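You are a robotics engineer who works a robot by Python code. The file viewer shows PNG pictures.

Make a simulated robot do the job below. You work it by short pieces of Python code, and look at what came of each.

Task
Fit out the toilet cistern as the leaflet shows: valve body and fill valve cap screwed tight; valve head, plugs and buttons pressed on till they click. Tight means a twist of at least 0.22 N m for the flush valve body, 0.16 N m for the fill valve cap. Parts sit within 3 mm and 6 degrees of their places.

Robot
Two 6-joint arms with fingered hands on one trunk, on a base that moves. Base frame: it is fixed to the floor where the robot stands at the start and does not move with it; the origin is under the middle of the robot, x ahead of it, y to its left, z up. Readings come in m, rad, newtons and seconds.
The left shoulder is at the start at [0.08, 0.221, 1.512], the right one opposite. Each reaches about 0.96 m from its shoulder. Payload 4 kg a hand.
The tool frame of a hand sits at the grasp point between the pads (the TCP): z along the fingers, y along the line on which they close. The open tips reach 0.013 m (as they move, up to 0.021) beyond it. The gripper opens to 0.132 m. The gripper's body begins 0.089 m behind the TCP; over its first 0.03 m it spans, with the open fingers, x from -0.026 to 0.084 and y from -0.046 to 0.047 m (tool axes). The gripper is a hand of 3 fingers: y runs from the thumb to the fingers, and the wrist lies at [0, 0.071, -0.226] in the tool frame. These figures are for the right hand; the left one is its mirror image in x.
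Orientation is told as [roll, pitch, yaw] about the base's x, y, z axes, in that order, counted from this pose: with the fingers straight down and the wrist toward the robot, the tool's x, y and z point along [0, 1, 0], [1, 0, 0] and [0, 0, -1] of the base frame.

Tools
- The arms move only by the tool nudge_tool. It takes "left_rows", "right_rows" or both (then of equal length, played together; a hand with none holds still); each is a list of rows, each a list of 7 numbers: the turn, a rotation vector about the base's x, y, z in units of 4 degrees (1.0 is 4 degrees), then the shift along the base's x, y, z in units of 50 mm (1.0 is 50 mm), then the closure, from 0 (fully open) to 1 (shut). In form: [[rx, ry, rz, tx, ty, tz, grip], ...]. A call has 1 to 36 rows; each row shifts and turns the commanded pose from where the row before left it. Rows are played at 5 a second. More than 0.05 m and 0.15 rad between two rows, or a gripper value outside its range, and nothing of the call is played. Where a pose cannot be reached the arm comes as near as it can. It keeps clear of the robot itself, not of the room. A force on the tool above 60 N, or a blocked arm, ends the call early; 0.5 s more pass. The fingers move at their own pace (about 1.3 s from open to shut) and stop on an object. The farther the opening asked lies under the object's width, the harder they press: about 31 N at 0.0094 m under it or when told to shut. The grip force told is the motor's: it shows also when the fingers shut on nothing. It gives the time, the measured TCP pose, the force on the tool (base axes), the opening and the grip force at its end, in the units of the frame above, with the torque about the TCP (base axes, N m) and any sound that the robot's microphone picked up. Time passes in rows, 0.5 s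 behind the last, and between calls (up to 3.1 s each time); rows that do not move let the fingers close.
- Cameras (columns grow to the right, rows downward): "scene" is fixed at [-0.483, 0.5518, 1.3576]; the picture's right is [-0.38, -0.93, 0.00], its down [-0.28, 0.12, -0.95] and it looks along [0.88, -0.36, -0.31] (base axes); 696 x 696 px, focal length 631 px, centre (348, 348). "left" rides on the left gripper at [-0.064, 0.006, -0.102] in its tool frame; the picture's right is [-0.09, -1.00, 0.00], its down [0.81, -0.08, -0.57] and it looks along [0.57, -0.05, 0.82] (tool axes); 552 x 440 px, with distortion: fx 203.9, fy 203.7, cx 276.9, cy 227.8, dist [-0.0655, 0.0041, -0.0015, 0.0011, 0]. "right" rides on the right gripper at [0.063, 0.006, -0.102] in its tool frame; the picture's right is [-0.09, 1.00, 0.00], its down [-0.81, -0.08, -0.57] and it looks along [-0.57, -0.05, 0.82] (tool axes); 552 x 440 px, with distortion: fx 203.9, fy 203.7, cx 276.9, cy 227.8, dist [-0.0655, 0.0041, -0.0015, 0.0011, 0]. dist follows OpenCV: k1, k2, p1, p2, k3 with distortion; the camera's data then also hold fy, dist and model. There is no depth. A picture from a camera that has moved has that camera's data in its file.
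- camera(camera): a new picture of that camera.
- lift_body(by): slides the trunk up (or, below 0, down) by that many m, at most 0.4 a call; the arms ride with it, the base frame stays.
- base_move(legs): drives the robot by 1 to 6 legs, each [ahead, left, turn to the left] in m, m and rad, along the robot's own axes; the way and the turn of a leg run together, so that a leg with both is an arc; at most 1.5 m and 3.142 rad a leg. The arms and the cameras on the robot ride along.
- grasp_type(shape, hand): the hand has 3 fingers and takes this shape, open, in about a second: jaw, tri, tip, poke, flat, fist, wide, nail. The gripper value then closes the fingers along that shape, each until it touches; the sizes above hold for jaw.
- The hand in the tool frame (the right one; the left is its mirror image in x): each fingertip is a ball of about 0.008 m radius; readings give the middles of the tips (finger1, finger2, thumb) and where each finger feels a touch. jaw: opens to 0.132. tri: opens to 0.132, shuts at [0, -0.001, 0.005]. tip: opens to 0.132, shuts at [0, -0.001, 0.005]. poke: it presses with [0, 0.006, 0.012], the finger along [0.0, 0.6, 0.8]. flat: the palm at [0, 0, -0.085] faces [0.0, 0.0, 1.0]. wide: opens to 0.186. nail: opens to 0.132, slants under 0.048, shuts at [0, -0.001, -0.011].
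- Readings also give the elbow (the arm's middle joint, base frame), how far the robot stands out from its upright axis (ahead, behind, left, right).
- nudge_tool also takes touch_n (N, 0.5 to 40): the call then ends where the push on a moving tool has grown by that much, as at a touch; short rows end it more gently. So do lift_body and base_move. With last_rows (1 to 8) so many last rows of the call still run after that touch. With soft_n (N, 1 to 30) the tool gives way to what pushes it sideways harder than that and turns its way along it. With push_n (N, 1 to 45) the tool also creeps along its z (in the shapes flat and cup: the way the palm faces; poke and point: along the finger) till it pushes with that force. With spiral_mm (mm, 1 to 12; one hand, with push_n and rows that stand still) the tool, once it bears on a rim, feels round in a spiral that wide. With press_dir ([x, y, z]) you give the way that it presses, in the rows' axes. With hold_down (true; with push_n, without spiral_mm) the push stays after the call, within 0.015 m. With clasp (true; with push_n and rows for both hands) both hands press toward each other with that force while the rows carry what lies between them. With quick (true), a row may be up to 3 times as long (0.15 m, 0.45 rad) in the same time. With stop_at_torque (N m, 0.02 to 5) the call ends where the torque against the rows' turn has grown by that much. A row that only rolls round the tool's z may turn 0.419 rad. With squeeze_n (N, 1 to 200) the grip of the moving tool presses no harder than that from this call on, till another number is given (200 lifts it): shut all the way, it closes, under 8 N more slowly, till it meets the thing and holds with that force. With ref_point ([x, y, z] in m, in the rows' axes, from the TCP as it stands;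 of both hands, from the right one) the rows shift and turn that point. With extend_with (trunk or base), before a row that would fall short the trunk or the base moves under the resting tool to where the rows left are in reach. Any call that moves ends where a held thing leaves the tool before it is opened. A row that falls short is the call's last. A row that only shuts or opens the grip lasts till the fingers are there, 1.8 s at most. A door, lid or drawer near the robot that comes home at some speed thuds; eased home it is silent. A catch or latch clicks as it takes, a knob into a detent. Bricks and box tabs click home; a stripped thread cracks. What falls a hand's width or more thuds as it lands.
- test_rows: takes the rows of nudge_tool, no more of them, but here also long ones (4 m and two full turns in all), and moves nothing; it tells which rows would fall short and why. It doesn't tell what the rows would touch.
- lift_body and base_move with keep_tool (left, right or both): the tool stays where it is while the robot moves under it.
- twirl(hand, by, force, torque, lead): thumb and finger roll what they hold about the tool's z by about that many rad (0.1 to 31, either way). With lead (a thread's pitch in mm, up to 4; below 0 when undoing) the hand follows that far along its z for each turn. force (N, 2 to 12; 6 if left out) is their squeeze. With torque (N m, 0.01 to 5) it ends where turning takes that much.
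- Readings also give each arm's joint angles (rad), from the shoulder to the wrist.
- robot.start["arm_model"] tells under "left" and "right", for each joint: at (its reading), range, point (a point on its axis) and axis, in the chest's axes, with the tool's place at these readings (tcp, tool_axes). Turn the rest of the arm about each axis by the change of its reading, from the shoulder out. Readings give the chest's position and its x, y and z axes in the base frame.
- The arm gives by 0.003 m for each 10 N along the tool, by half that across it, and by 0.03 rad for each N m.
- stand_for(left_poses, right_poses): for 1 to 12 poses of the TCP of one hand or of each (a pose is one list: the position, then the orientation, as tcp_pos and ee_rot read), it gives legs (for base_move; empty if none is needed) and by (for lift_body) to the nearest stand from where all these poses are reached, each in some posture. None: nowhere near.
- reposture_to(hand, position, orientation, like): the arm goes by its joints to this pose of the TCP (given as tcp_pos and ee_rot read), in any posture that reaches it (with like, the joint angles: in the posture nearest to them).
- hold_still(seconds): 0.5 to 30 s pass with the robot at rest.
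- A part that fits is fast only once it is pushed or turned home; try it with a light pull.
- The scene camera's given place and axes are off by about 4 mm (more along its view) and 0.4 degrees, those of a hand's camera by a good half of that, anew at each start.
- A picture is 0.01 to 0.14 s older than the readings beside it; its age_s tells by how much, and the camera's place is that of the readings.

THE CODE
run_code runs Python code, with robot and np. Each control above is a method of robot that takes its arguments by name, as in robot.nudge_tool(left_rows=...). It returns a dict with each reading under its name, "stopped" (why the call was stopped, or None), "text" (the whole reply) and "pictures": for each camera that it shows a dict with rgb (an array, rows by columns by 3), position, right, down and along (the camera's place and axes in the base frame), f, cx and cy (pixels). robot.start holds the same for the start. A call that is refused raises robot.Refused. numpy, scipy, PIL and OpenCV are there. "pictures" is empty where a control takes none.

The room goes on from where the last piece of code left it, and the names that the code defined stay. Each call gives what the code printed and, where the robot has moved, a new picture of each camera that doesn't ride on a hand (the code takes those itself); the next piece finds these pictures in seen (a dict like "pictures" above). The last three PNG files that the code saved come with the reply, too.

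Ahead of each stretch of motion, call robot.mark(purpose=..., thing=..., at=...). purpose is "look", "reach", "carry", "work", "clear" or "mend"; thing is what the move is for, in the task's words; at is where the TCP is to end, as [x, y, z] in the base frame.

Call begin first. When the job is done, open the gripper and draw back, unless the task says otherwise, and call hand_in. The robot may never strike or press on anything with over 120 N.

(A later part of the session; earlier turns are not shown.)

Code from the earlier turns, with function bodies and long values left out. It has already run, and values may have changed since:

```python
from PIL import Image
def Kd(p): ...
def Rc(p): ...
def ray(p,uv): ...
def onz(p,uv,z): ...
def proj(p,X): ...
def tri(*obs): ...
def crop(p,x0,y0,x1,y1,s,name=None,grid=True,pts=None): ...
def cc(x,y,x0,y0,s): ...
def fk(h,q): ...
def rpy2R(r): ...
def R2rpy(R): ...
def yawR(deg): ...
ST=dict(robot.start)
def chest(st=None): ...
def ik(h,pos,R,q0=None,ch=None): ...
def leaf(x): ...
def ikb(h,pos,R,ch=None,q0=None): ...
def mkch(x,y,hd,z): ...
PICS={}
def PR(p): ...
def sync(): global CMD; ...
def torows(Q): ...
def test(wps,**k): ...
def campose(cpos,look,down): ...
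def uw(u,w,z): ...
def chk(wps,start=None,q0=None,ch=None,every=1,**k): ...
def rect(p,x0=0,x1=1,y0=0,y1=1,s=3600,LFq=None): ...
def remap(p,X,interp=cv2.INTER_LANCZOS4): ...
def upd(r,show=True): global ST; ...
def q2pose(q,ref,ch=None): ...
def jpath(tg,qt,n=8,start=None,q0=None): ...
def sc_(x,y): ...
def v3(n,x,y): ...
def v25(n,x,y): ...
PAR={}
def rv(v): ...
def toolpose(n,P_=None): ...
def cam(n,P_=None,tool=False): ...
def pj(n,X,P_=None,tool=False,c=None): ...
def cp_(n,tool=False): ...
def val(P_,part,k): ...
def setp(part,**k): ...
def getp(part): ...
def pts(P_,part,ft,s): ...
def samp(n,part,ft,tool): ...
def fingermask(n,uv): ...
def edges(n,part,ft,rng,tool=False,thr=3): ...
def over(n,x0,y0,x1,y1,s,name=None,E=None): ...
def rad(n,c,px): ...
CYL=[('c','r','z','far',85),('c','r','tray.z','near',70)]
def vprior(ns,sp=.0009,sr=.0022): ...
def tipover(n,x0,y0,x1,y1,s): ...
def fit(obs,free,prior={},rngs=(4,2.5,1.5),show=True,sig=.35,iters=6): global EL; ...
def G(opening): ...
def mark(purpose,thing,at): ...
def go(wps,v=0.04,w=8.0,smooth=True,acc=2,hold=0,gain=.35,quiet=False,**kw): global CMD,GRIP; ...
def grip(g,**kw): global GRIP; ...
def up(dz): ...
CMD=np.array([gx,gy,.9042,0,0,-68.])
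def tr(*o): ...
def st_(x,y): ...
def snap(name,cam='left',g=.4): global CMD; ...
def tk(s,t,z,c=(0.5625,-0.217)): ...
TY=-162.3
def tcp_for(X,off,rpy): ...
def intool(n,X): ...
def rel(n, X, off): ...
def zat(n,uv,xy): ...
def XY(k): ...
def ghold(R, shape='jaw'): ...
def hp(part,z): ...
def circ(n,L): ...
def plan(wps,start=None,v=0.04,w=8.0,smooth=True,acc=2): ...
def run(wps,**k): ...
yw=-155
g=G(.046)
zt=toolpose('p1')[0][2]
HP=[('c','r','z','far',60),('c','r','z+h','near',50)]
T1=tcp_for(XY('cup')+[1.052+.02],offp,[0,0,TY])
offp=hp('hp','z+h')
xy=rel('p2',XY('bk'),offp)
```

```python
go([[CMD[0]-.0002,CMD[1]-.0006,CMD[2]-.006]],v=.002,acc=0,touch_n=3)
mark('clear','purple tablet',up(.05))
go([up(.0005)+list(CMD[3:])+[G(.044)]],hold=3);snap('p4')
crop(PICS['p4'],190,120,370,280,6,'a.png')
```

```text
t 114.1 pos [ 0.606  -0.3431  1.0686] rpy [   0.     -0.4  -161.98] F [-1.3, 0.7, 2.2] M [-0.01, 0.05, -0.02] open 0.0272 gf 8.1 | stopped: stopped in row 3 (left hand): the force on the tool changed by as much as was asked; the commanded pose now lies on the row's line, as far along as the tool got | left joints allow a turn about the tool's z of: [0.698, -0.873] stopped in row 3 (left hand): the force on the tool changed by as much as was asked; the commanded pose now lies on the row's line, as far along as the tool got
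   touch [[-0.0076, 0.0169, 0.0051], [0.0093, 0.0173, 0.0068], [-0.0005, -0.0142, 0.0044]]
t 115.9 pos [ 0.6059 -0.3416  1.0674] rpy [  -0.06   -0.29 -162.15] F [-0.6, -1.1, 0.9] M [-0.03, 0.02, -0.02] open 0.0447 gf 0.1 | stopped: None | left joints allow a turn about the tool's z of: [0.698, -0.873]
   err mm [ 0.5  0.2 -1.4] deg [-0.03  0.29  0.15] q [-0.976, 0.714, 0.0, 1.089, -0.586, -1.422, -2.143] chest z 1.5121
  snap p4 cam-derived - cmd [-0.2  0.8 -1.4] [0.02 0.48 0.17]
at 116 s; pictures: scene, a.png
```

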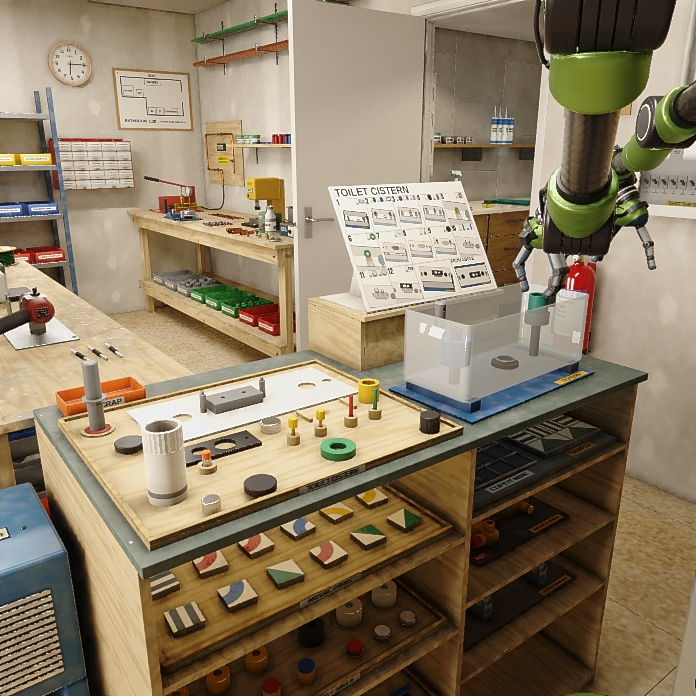

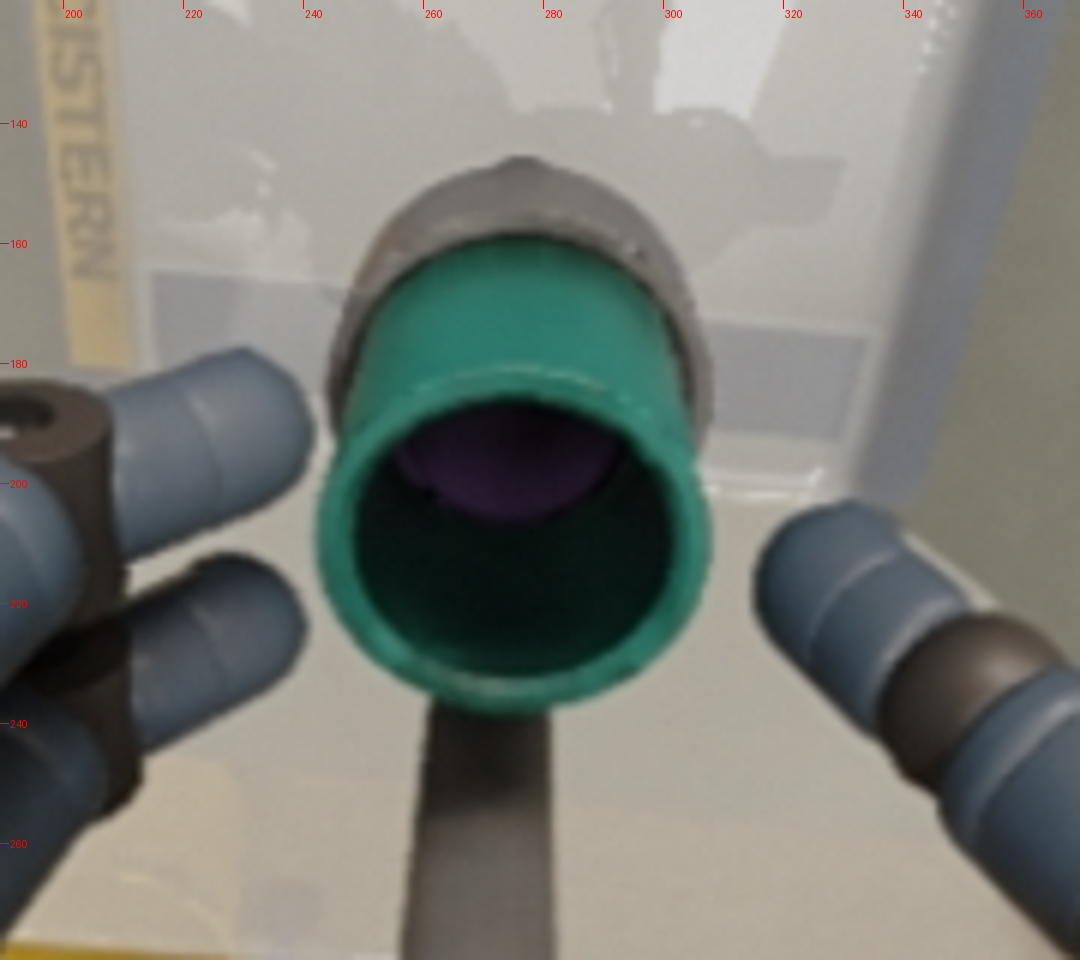

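```python
fit([('p4','bk',[('c','ri','z','all'),('c','r','z','far',90)])],['bk.x','bk.y','bk.ri','bk.z'],{},rngs=(2,1.5))
setp('tab',x=PAR['bk.x'],y=PAR['bk.y'],z=1.02,r=.0157)
fit([('p4','tab',[('c','r','z','far',50)])],['tab.z'],{},rngs=(4,2,1.5))
setp('or',x=.393,y=.4235,z=.920,r=.0065,z1=.908,zh=.90,rh=.014)
fit([(n,'or',[('c','r','z','far',90),('l','r','z','z1')]) for n in ('g2','g1','S0')],['or.'+k for k in 'x y z r'.split()],{},rngs=(3,2,1.5))
im=Image.new('RGB',(1600,1100))
im.paste(crop(PICS['g2'],305,215,365,285,12,pts=circ('g2',[('or','r','z'),('or','r','z1'),('or','r',.89),('or','rh','zh'),('or','rh',.89)])),(0,0))
im.paste(crop(PICS['f11'],258,165,298,205,18,pts=circ('f11',[('pipe','ri','z'),('pipe','ri',1.016),('pipe','ri',1.008)])),(740,0))
im.paste(crop(PICS['S0'],192,445,222,478,11),(740,730));im.save('a.png')
```

```text
rms 0.49 n 51
  bk x=0.6048(0.4) y=-0.3483(0.9) ri=0.0182(0.2) z=1.0442(1.4)
rms 0.27 n 14
  tab z=1.0134(0.4)
rms 0.29 n 100
  or x=0.3935(0.2) y=0.4232(0.2) z=0.9213(0.4) r=0.0064(0.1)
at 116 s; pictures: a.png
```

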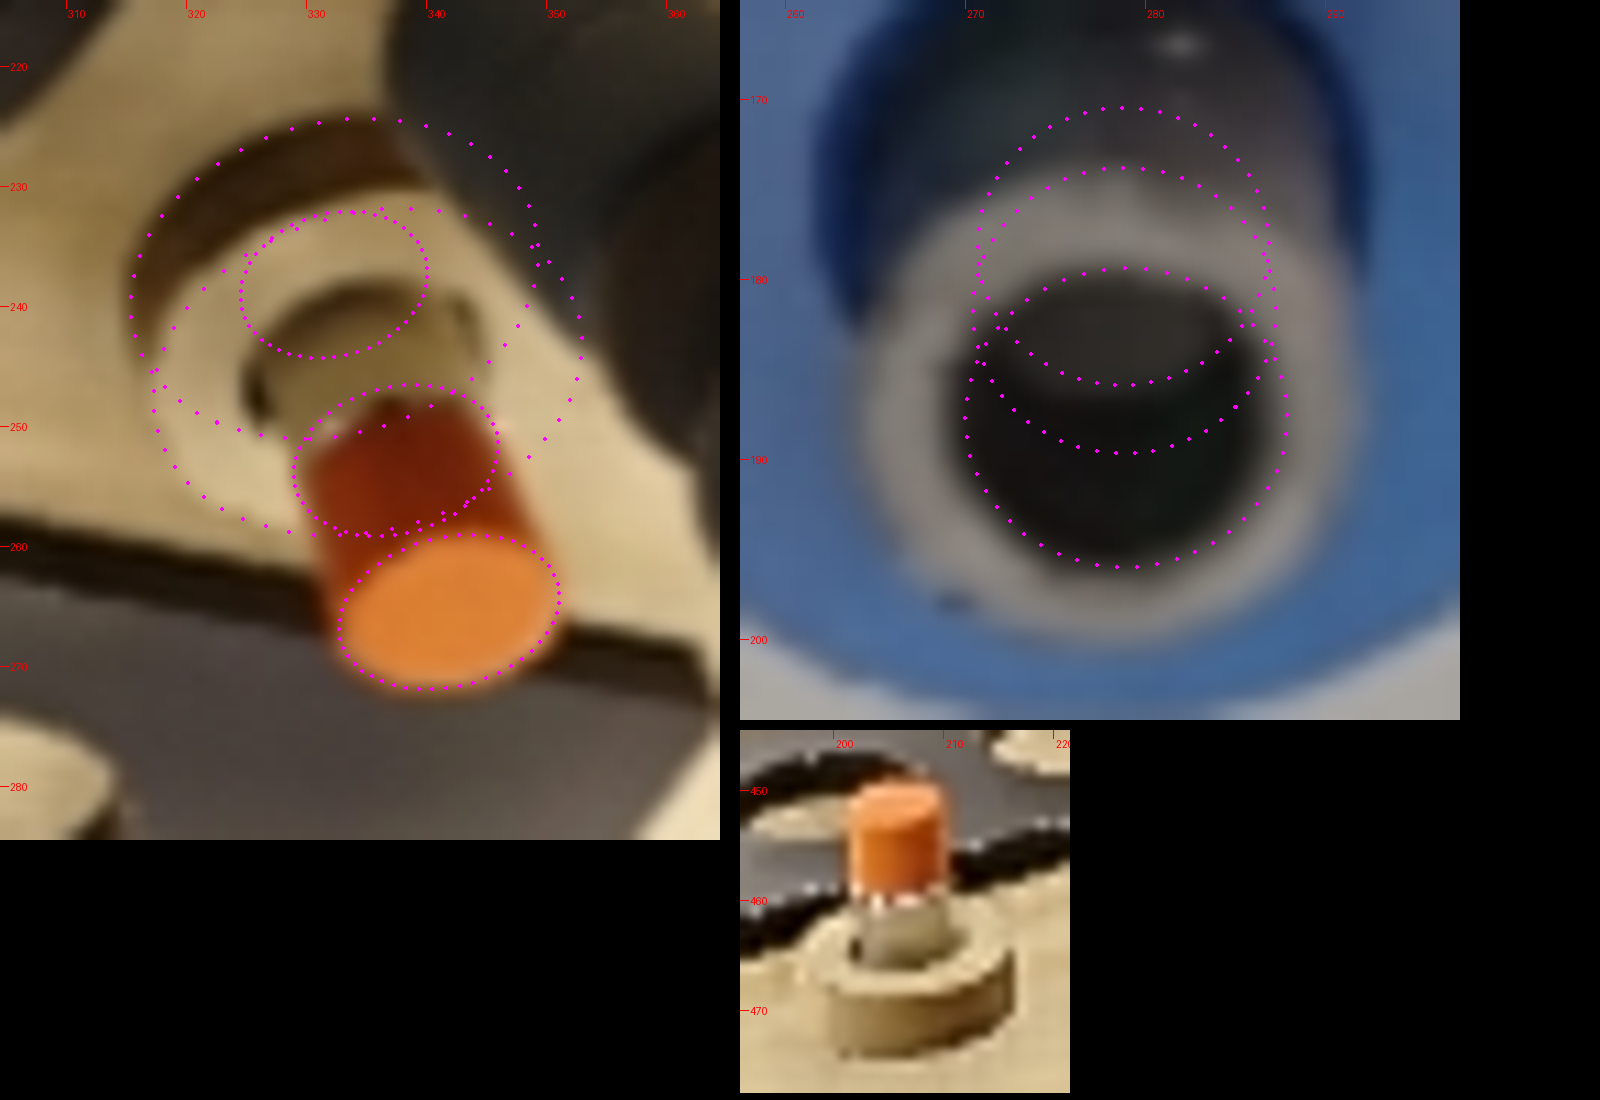

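```python
go([up(.055)],v=.03)
mark('reach','valve head',XY('or')+[.921])
upd(robot.grasp_type(shape='tip',hand='left'));GRIP=0.;print(ST['left_fingertips'])
yw=-70;T1=tcp_for(XY('or')+[.95],[0,.002,.005],[0,0,yw]);g=G(.028)
run([[.55,-.18,1.13,0,0,TY,.2],[.50,.02,1.125,0,0,-150,.45],[.44,.25,1.05,0,0,-105,g],T1[:2]+[.99,0,0,yw,g],T1+[g]]);snap('o0');print(ST['left_fingertips'])
crop(PICS['o0'],100,60,500,340,4,'a.png')
```

```text
t 117.4 pos [ 0.6053 -0.3431  1.1242] rpy [  -0.06   -0.4  -162.09] F [0.2, -0.4, 0.0] M [0.0, -0.01, 0.03] open 0.0447 gf 0.1 | stopped: None | left joints allow a turn about the tool's z of: [0.698, -1.222]
   err mm [-0.  -1.7  1. ] deg [-0.07  0.4   0.21] q [-0.976, 0.749, 0.0, 1.19, -0.579, -1.538, -2.217] chest z 1.5121
t 118.3 pos [ 0.6051 -0.343   1.1241] rpy [  -0.06   -0.4  -162.09] F [-1.0, -0.2, 0.6] M [0.01, 0.0, -0.05] open 0.1321 gf 0.0 | stopped: None | 
[[-0.0118, 0.0735, 0.0059], [0.012, 0.0729, 0.0058], [-0.0003, -0.0743, 0.0049]]
t 123.8 pos [0.3944 0.4254 0.9555] rpy [ -0.11   0.11 -69.79] F [0.8, 1.0, 0.0] M [-0.02, -0.01, 0.01] open 0.0302 gf 0.0 | stopped: None | left joints allow a turn about the tool's z of: [0.873, -0.873]
   err mm [1.6 0.3 0.5] deg [0.07 0.15 0.21] q [0.48, 0.239, 0.0, 1.513, -0.641, -1.468, -1.99] chest z 1.5137
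  snap o0 cam-derived - cmd [ 0.7 -0.   0.7] [-0.    0.14  0.12]
[[-0.012, 0.0212, 0.0046], [0.0118, 0.023, 0.0052], [-0.0003, -0.0245, 0.0043]]
at 124 s; pictures: scene, a.png
```

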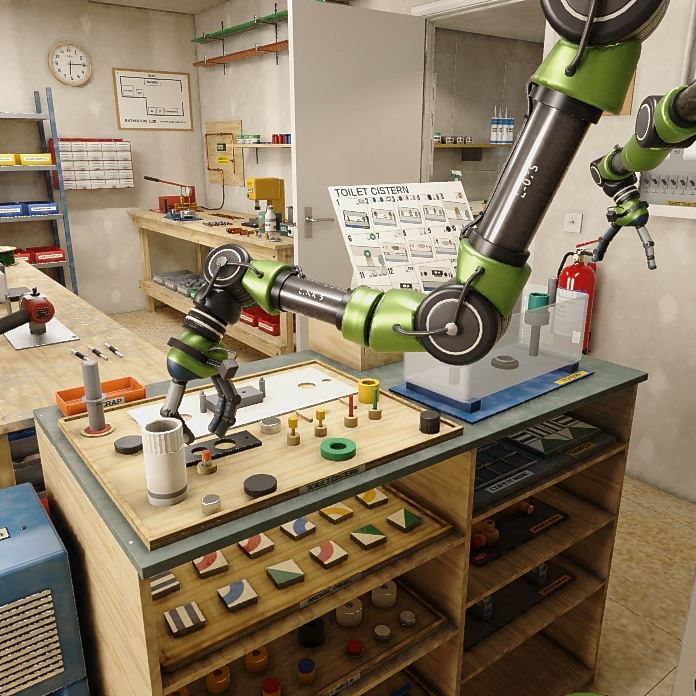

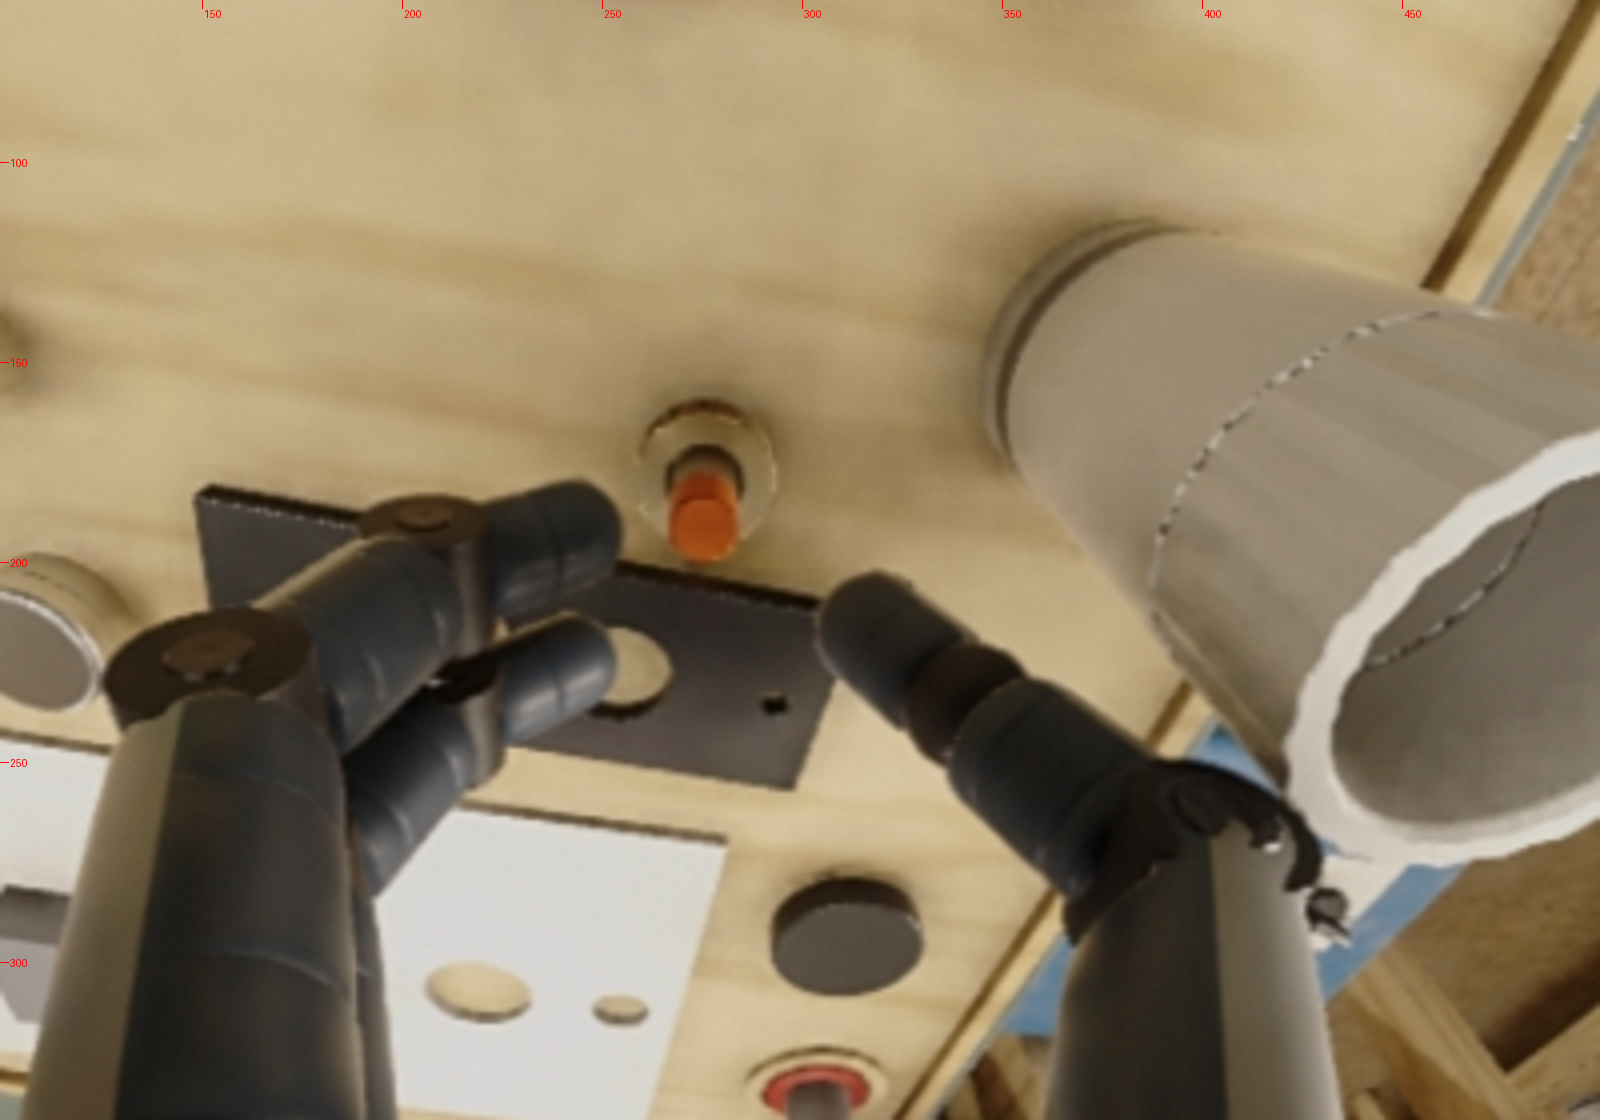

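```python
setp('body',x=.336,y=.487,z=.997,r=.029,rk=.030,ri=.024,zk=.96)
fit([('o0','body',[('c','r','tray.z','near',60),('l','r',.90,.955),('c','ri','z','near',80)]),('g1','body',[('c','r','tray.z','near',60),('l','r',.90,.955)]),('s0','body',[('c','ri','z','all'),('c','r','tray.z','near',60)]),('S0','body',[('c','r','tray.z','near',70),('l','r',.90,.955),('c','ri','z','all')])],['body.'+k for k in 'x y z r ri'.split()],vprior(['o0'],.0007),rngs=(4,3,2,1.5))
fit([('o0','or',[('c','r','z','far',90),('l','r','z','z1')])],['or.x','or.y'],{},rngs=(3,2,1.5))
print(intool('o0',XY('or')+[.917]),intool('o0',XY('body')+[.997]))
im=Image.new('RGB',(1600,900));im.paste(over('o0',330,100,552,290,4),(0,0));im.paste(over('S0',135,410,195,512,8.5),(900,0));im.save('a.png')
```

```text
rms 0.6 n 250
  body x=0.3355(0.1) y=0.4874(0.1) z=0.9984(0.2) r=0.0276(0.1) ri=0.0243(0.1)
  v.o0 0=-0.0001(0.2) 1=0.0003(0.3) 2=0.0003(0.3) 3=-0.0000(1.9) 4=-0.0008(1.3) 5=-0.0001(2.1)
rms 0.47 n 34
  or x=0.3938(0.3) y=0.4230(0.2)
[-0.0002  0.0025  0.0387] [-0.0328 -0.0781 -0.0411]
at 124 s; pictures: a.png
```

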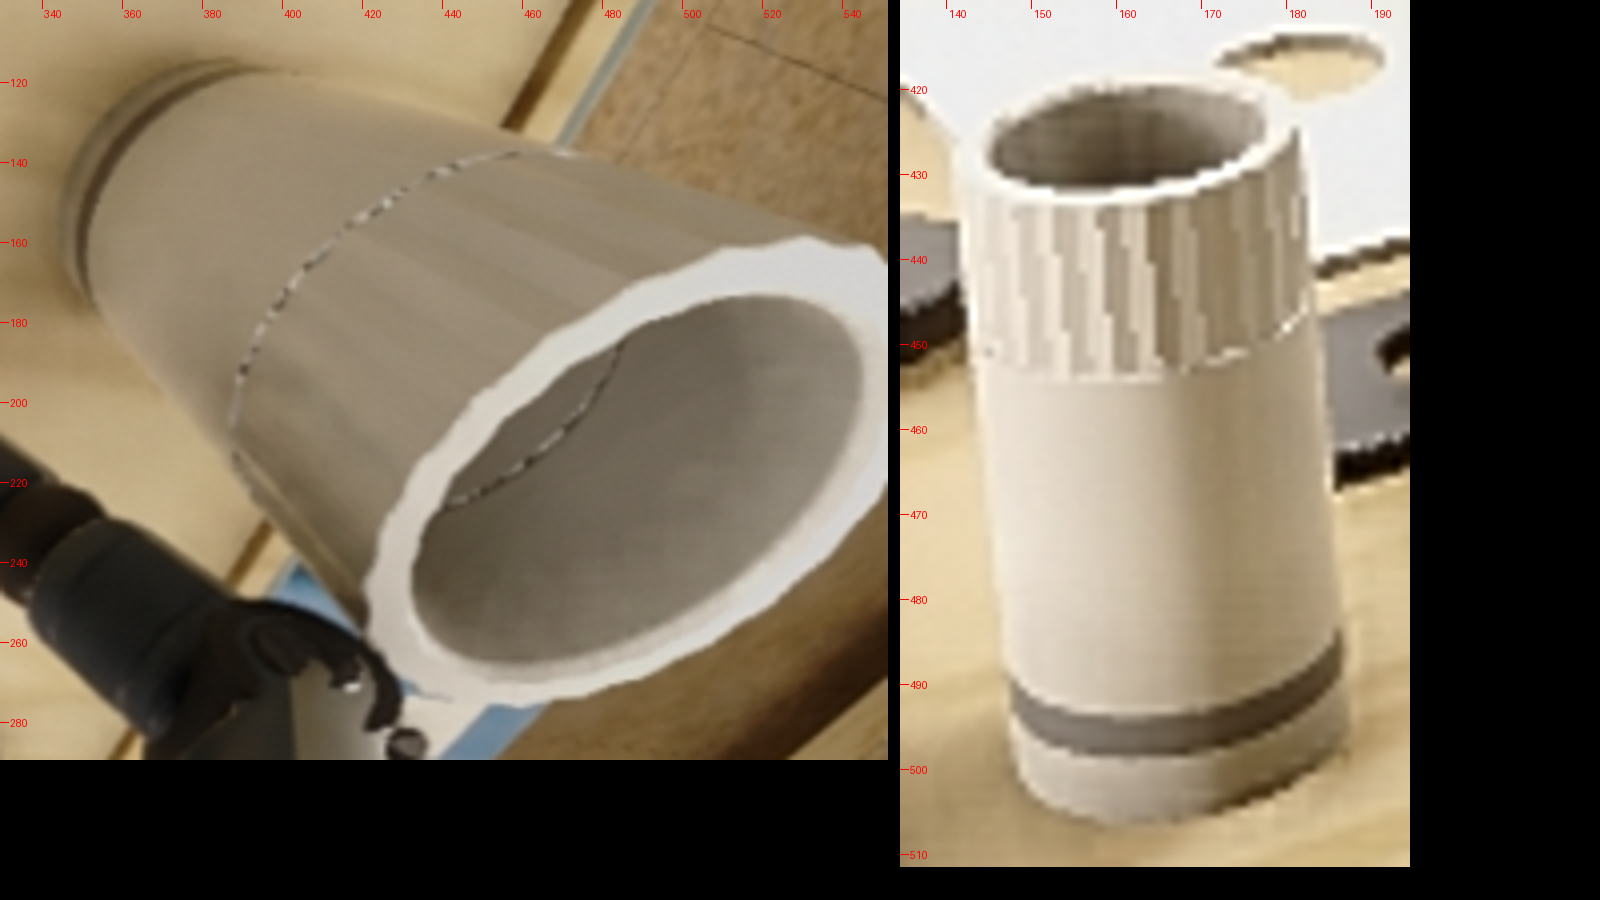

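```python
yw=-95;T1=tcp_for(XY('or')+[.9168],[0,.0027,.0047],[0,0,yw])
go([T1[:2]+[.945,0,0,yw],T1],v=.012);snap('o1')
fit([('o1','or',[('c','r','z','far',90),('l','r','z','z1')])],['or.x','or.y'],{},rngs=(3,2,1.5));print(intool('o1',XY('or')+[.917]))
over('o1',200,150,350,260,9,'a.png')
```

```text
t 125.7 pos [0.3939 0.4259 0.9216] rpy [ -0.34  -0.06 -94.82] F [0.0, 0.7, -0.1] M [0.02, 0.0, 0.02] open 0.0302 gf 0.0 | stopped: None | left joints allow a turn about the tool's z of: [0.524, -1.571]
   err mm [-0.1  0.2  0.1] deg [-0.03  0.35  0.18] q [0.518, 0.173, 0.0, 1.504, -0.473, -1.157, -2.363] chest z 1.5137
  snap o1 cam-derived - cmd [-0.3  0.7 -0.6] [-0.1   0.38  0.05]
rms 0.45 n 30
  or x=0.3924(0.2) y=0.4235(0.1)
[-0.0011  0.0026  0.0041]
at 126 s; pictures: scene, a.png
```

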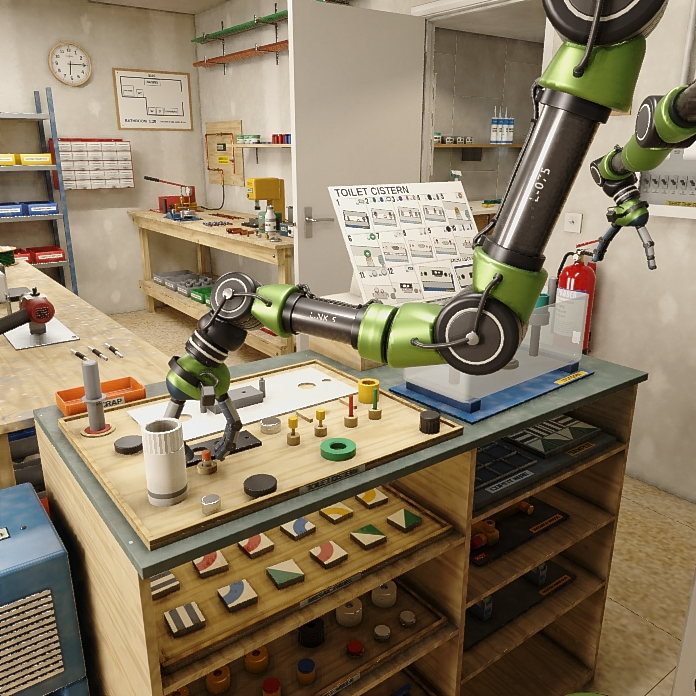

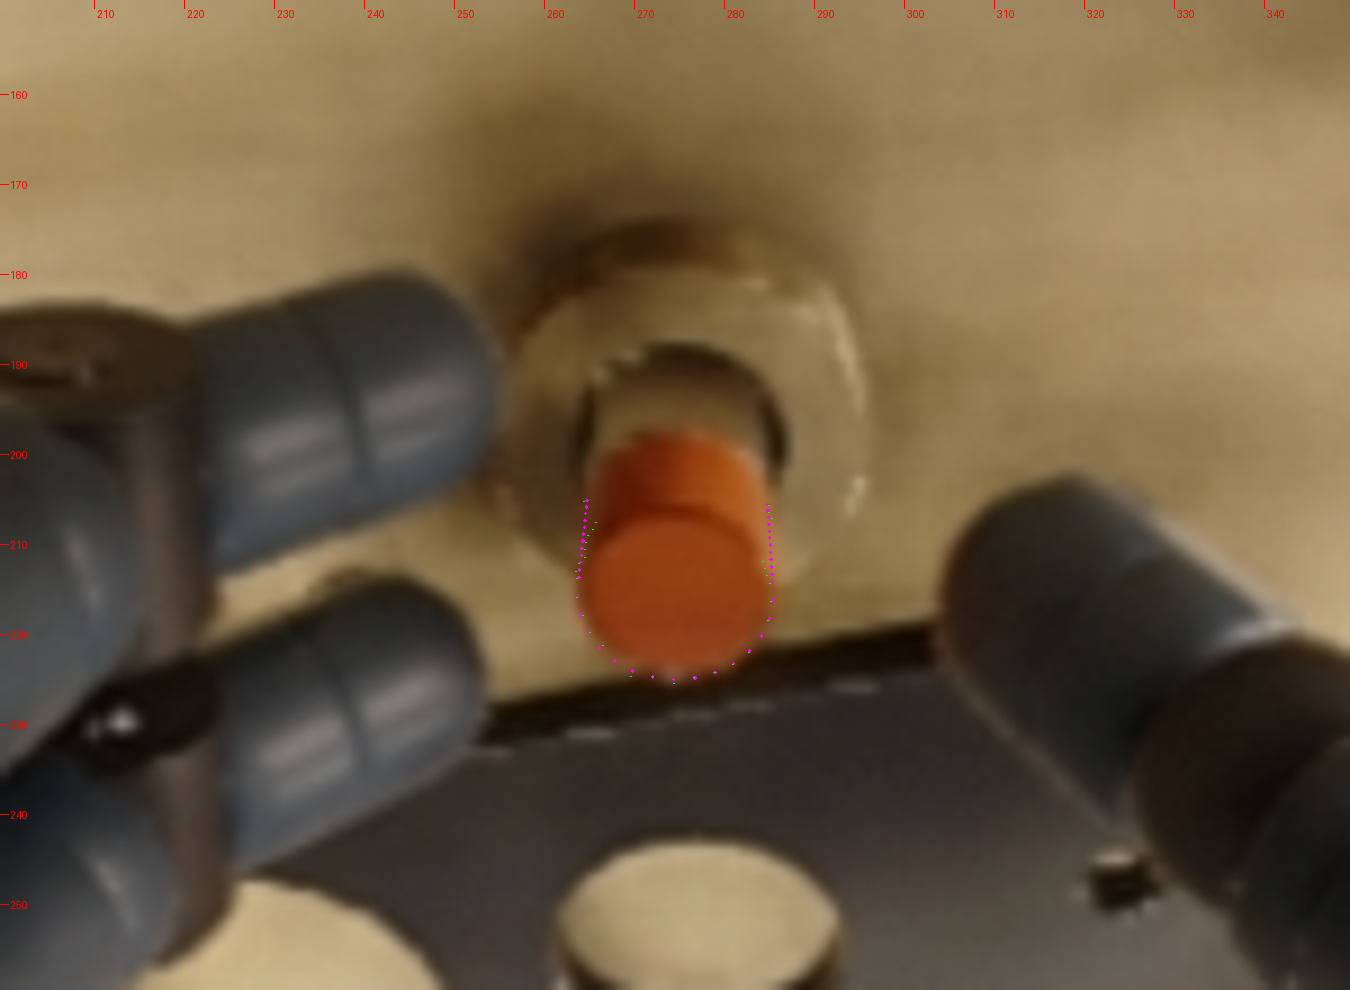

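```python
grip(1.0,squeeze_n=8);snap('o2')
mark('carry','valve head',XY('pipe')+[1.042])
go([up(.035)],v=.012);snap('o3')
im=Image.new('RGB',(1500,900));im.paste(crop(PICS['o2'],230,160,320,260,8),(0,0));im.paste(crop(PICS['o3'],230,160,320,260,8),(750,0));im.save('a.png')
```

```text
t 127.4 pos [0.394  0.4259 0.9214] rpy [ -0.34  -0.06 -94.82] F [-0.2, 0.1, 0.1] M [0.01, -0.03, -0.02] open 0.0033 gf 6.7 | stopped: None | left joints allow a turn about the tool's z of: [0.524, -1.571]
   touch [[-0.0055, 0.0071, 0.0055], [0.0062, 0.0052, 0.0024], [-0.0007, -0.0022, 0.0038]]
   tips [[-0.0121, 0.0097, 0.0051], [0.0121, 0.0043, 0.0032], [0.0003, -0.0092, 0.0033]]
  snap o2 cam-derived - cmd [-0.2  0.3 -0.7] [-0.1   0.37  0.08]
t 128.9 pos [0.3937 0.4259 0.9567] rpy [ -0.34   0.06 -94.82] F [0.6, -0.4, 0.3] M [0.01, 0.02, -0.01] open 0.0022 gf 5.6 | stopped: None | left joints allow a turn about the tool's z of: [0.349, -1.396]
   touch [[-0.0057, 0.0071, 0.0047], [0.0058, 0.0051, 0.0042], [0.0001, -0.0021, 0.0039]]
   err mm [-0.1 -0.1  0.7] deg [0.09 0.34 0.18] q [0.518, 0.176, 0.0, 1.602, -0.456, -1.244, -2.409] chest z 1.5137
  snap o3 cam-derived - cmd [ 0.6 -0.9  0.7] [-0.07  0.27 -0.01]
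at 129 s; pictures: scene, a.png
```

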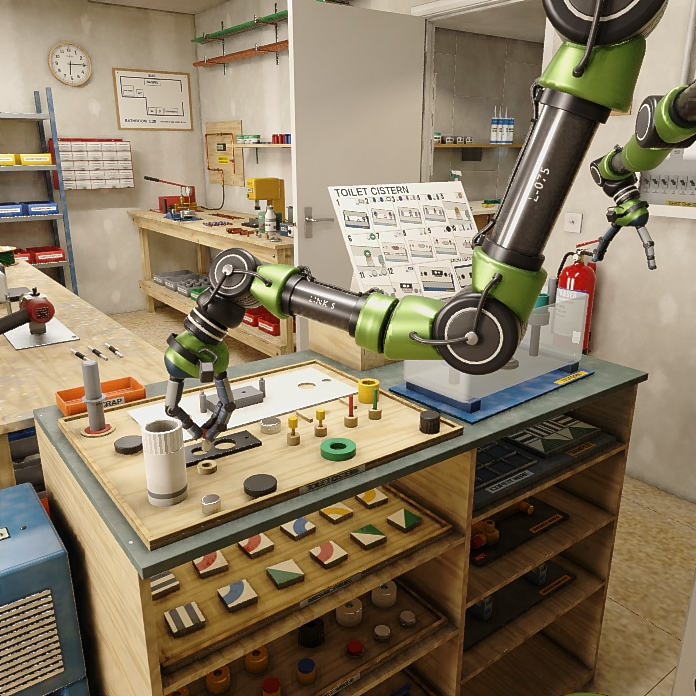

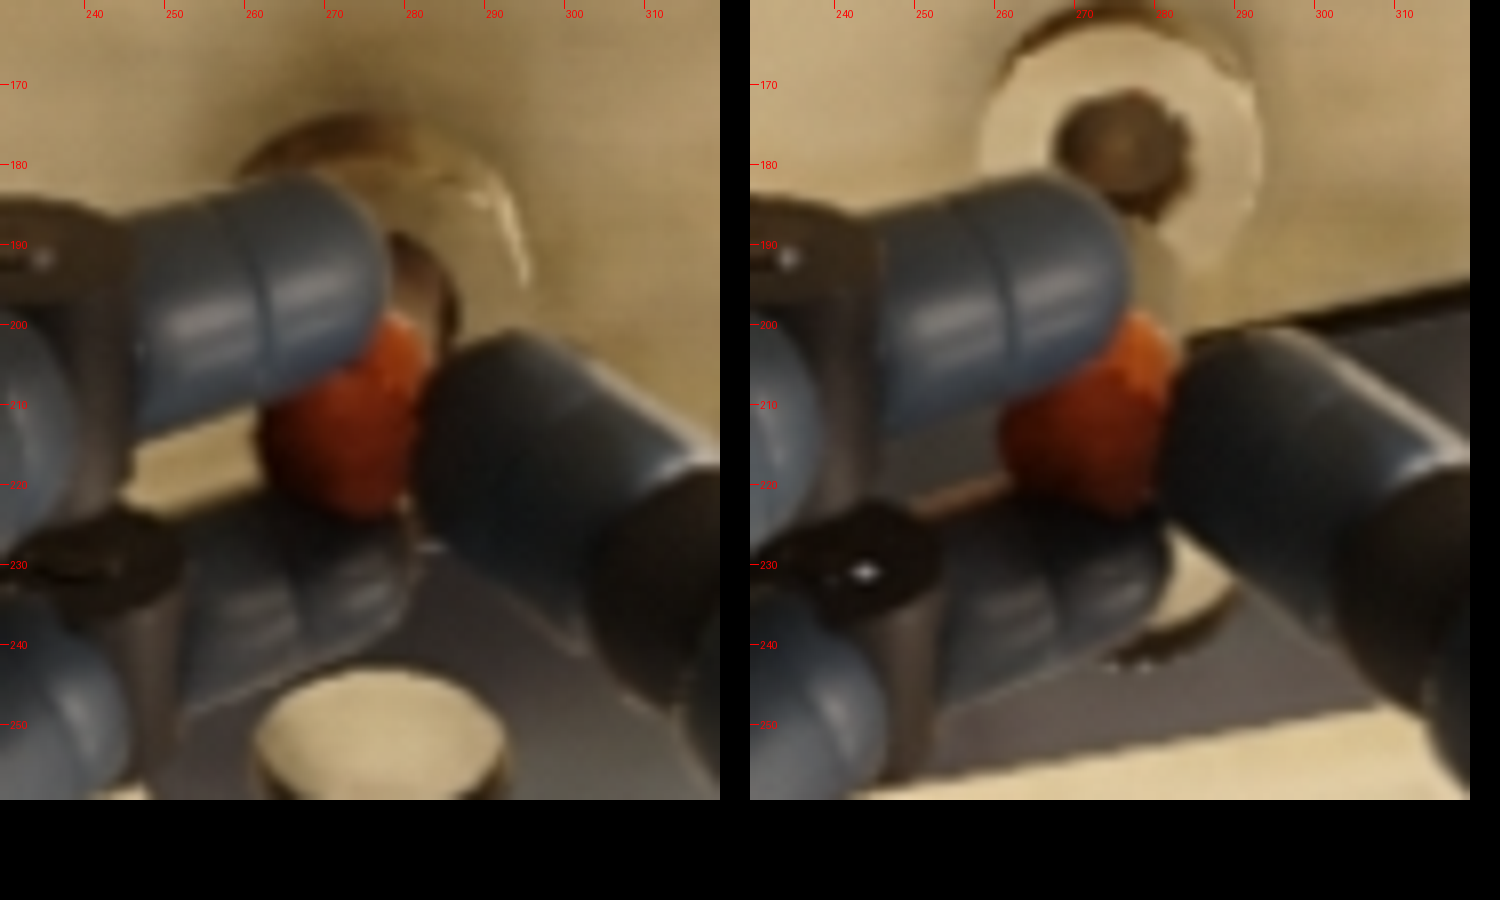

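```python
upd(robot.hold_still(seconds=1.5));print(ST['left_fingertips']);snap('o4');snap('so4','scene')
def enh(n,x0,y0,x1,y1,s,pts=None,gam=.6):
    a=PICS[n]['rgb'].astype(float);sub=a[y0:y1,x0:x1];lo,hi=np.percentile(sub,[1,99.5]);a=np.clip((a-lo)/(hi-lo),0,1)**gam*255
    return crop(a.astype('uint8'),x0,y0,x1,y1,s,pts=pts)
setp('ho',x=-.0003,y=.0043,z=0.0,h=.031,r=.0064,tx=.08,ty=0,zp=.005)
def circt(n,L): return np.vstack([pj(n,pts(PAR,p,('c',r,z),np.linspace(0,6.28,40)),tool=True) for p,r,z in L])
def t2w(n,X): t,R=toolpose(n);return t+np.array(X)@R.T
u,v=pj('so4',CMD[:3]).astype(int)
im=Image.new('RGB',(1600,1000));im.paste(enh('o4',250,175,300,235,16,circt('o4',[('ho','r','z'),('ho','r','z+.012'),('ho','r','z+h')])),(0,0))
im.paste(enh('so4',u-18,v-12,u+18,v+32,22,pj('so4',t2w('o4',np.vstack([pts(PAR,'ho',('c','r',z),np.linspace(0,6.28,20)) for z in ('z','z+h')]))),gam=1),(805,0));im.save('a.png')
```

```text
t 130.4 pos [0.3936 0.4259 0.9568] rpy [ -0.34  -0.06 -94.82] F [0.3, -0.4, -0.3] M [-0.03, 0.01, -0.02] open 0.0022 gf 5.5 | stopped: None | 
   touch [[-0.0061, 0.0074, 0.0049], [0.0066, 0.0054, 0.0026], [0.0005, -0.0017, 0.004]]
[[-0.0115, 0.0104, 0.0051], [0.0121, 0.0043, 0.0032], [0.0003, -0.0092, 0.0033]]
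  snap o4 cam-derived - cmd [ 0.3 -0.5  0.6] [-0.09  0.31 -0.01]
at 130 s; pictures: scene, a.png
```

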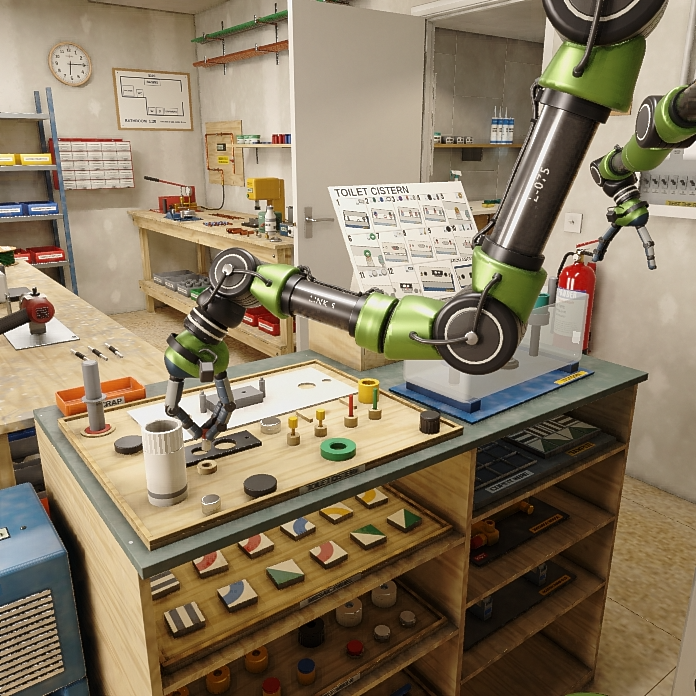

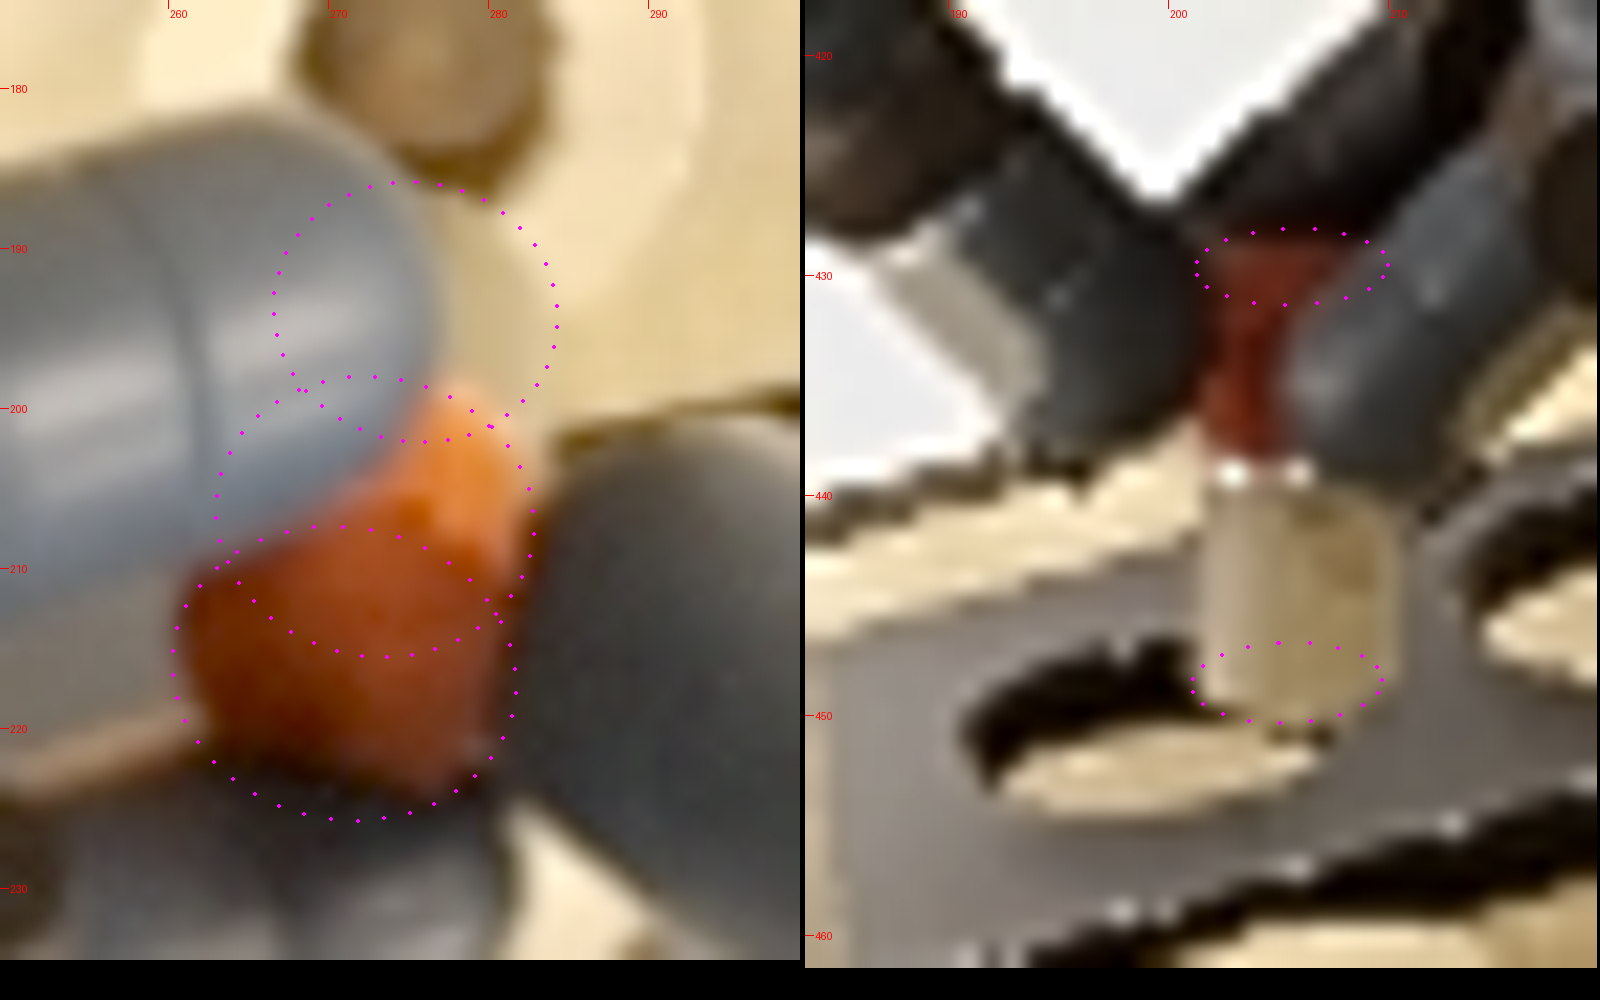

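```python
setp('ho',tx=.055);offo=hp('ho','z+h');print(offo)
rpy=[0,-3,-146];T1=tcp_for(XY('pipe')+[1.038],offo,rpy)
mark('carry','valve head',T1[:2]+[1.042])
run([up(.05),[.44,.25,1.08,0,0,-115],[.49,.03,1.145,0,-2,-148],T1[:2]+[1.14]+rpy,T1]);snap('o5')
enh('o5',220,110,360,250,9,np.vstack([circ('o5',[('pipe','r','z'),('pipe','ri','z'),('postL','rt','z')]),circt('o5',[('ho','r','z+h')])])).save('a.png')
```

```text
[-0.0003  0.0029  0.031 ]
t 135.5 pos [ 0.527  -0.0863  1.0692] rpy [  -0.17   -3.15 -145.65] F [0.1, 0.6, -0.6] M [0.02, 0.0, -0.02] open 0.0009 gf 5.3 | stopped: None | left joints allow a turn about the tool's z of: [0.698, -0.524]
   touch [[-0.006, 0.0073, 0.0048], [0.0054, 0.0038, 0.0032], [0.0001, -0.0018, 0.0044]]
   err mm [0.3 0.4 0.4] deg [0.06 0.22 0.34] q [-0.637, 0.234, 0.0, 1.874, -0.524, -1.691, -2.347] chest z 1.5137
  snap o5 cam-derived - cmd [ 0.3  1.1 -0.5] [0.23 0.37 0.28]
at 135 s; pictures: scene, a.png
```

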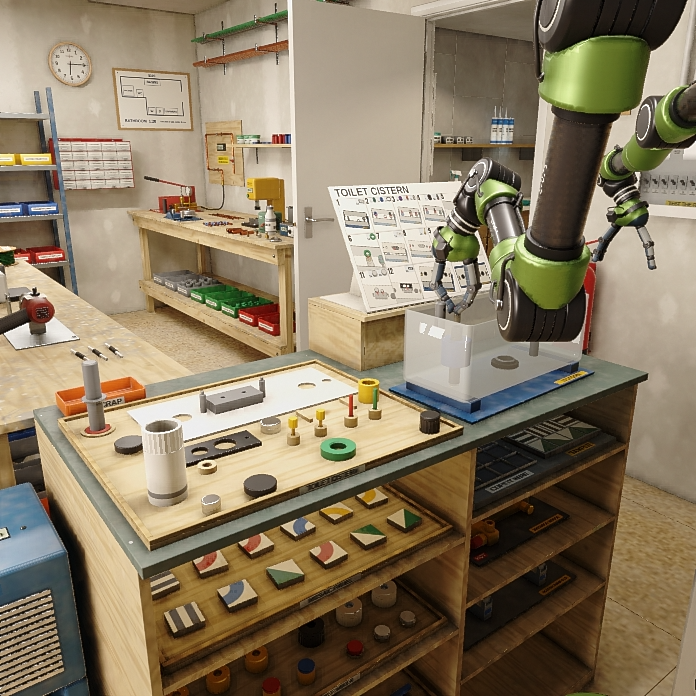

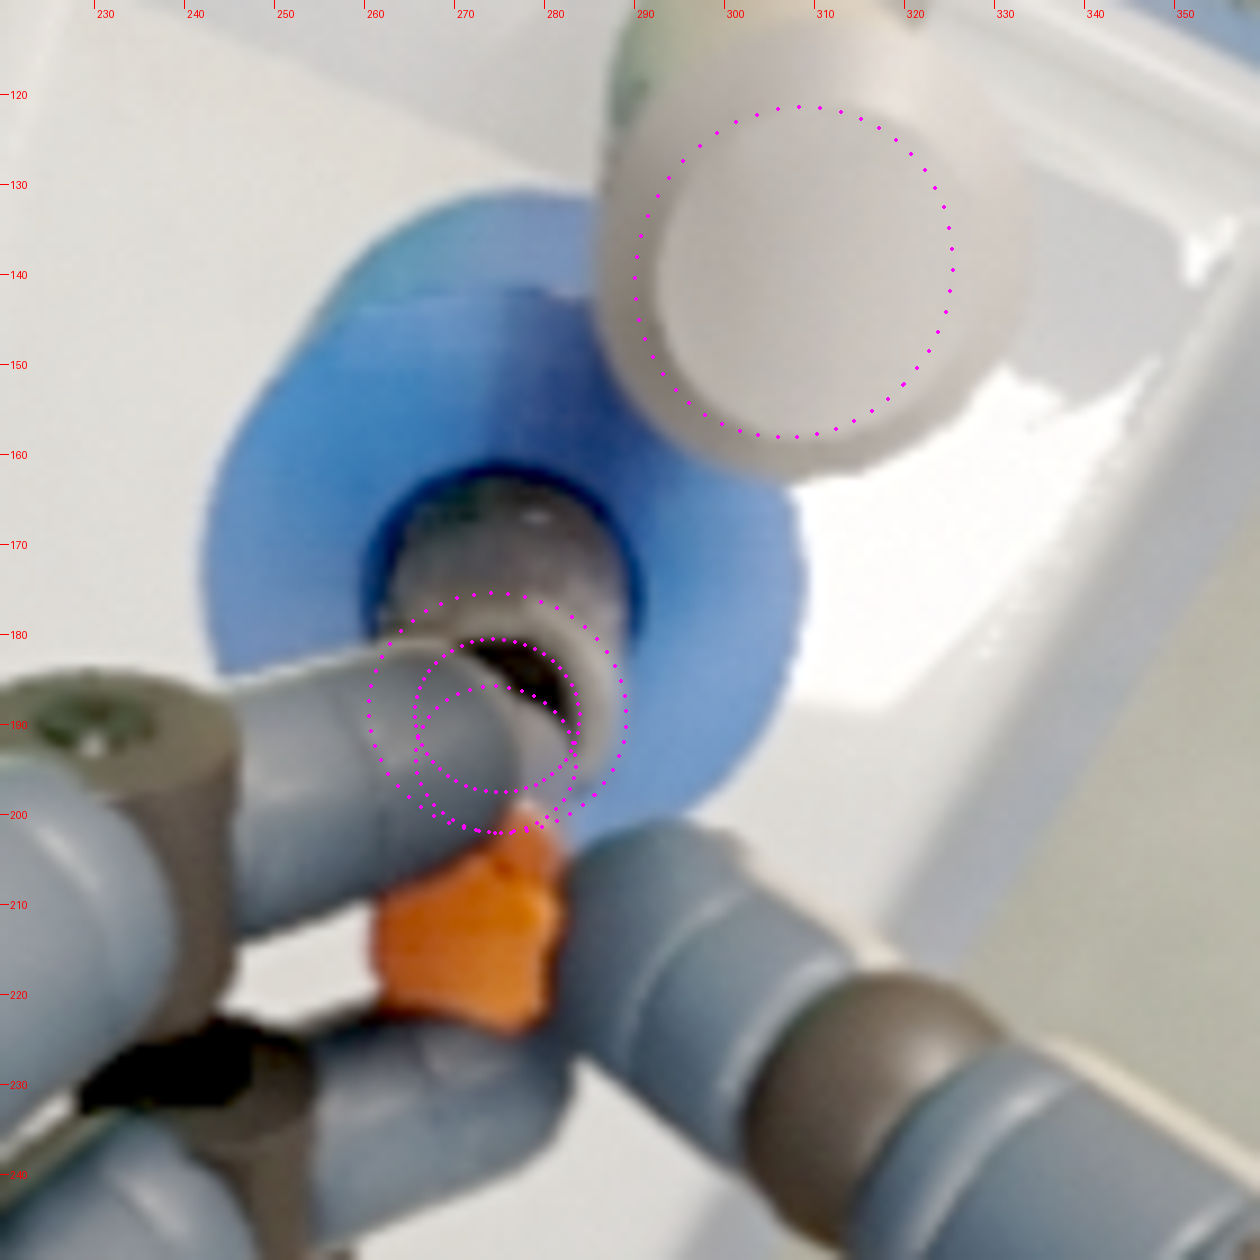

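```python
PICS['o5']['automask']=True
fit([('o5','pipe',[('c','ri','z',(-20,80)),('c','ri','z',(-80,20)),('l','r',1.008,1.026)]),('o5','postL',[('c','rt','z','all')])],[],vprior(['o5'],.0008,.0012),rngs=(2,1.5))
X=intool('o5',XY('pipe')+[1.028]);print(X,offo+(X[2]-offo[2])*np.array([0,-.052,1]))
xy=rel('o5',XY('pipe'),offo);print(np.array(xy)-CMD[:2])
go([xy+[CMD[2]-.005],xy+[1.036]],v=.003,acc=0,touch_n=3);snap('o6')
enh('o6',220,140,340,250,9).save('a.png')
```

```text
rms 0.29 n 67
  v.o5 0=-0.0007(0.1) 1=-0.0008(0.1) 2=-0.0007(0.4) 3=-0.0003(1.1) 4=0.0001(1.1) 5=-0.0000(1.2)
[0.0001 0.0018 0.0399] [-0.0003  0.0024  0.0399]
[0.0007 0.0001]
t 138.1 pos [ 0.5279 -0.0868  1.0436] rpy [  -0.34   -3.27 -145.76] F [-2.1, 0.0, 1.1] M [0.02, 0.03, 0.02] open 0.0009 gf 6.8 | stopped: stopped in row 11 (left hand): the force on the tool changed by as much as was asked; the commanded pose now lies on the row's line, as far along as the tool got | left joints allow a turn about the tool's z of: [0.698, -0.698] stopped in row 11 (left hand): the force on the tool changed by as much as was asked; the commanded pose now lies on the row's line, as far along as the tool got
   touch [[-0.0064, 0.0082, 0.0061], [0.0065, 0.0038, 0.0031], [-0.0001, -0.0022, 0.0044]]
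  snap o6 cam-derived - cmd [0.7 0.  1.6] [0.18 0.41 0.23]
at 138 s; pictures: scene, a.png
```

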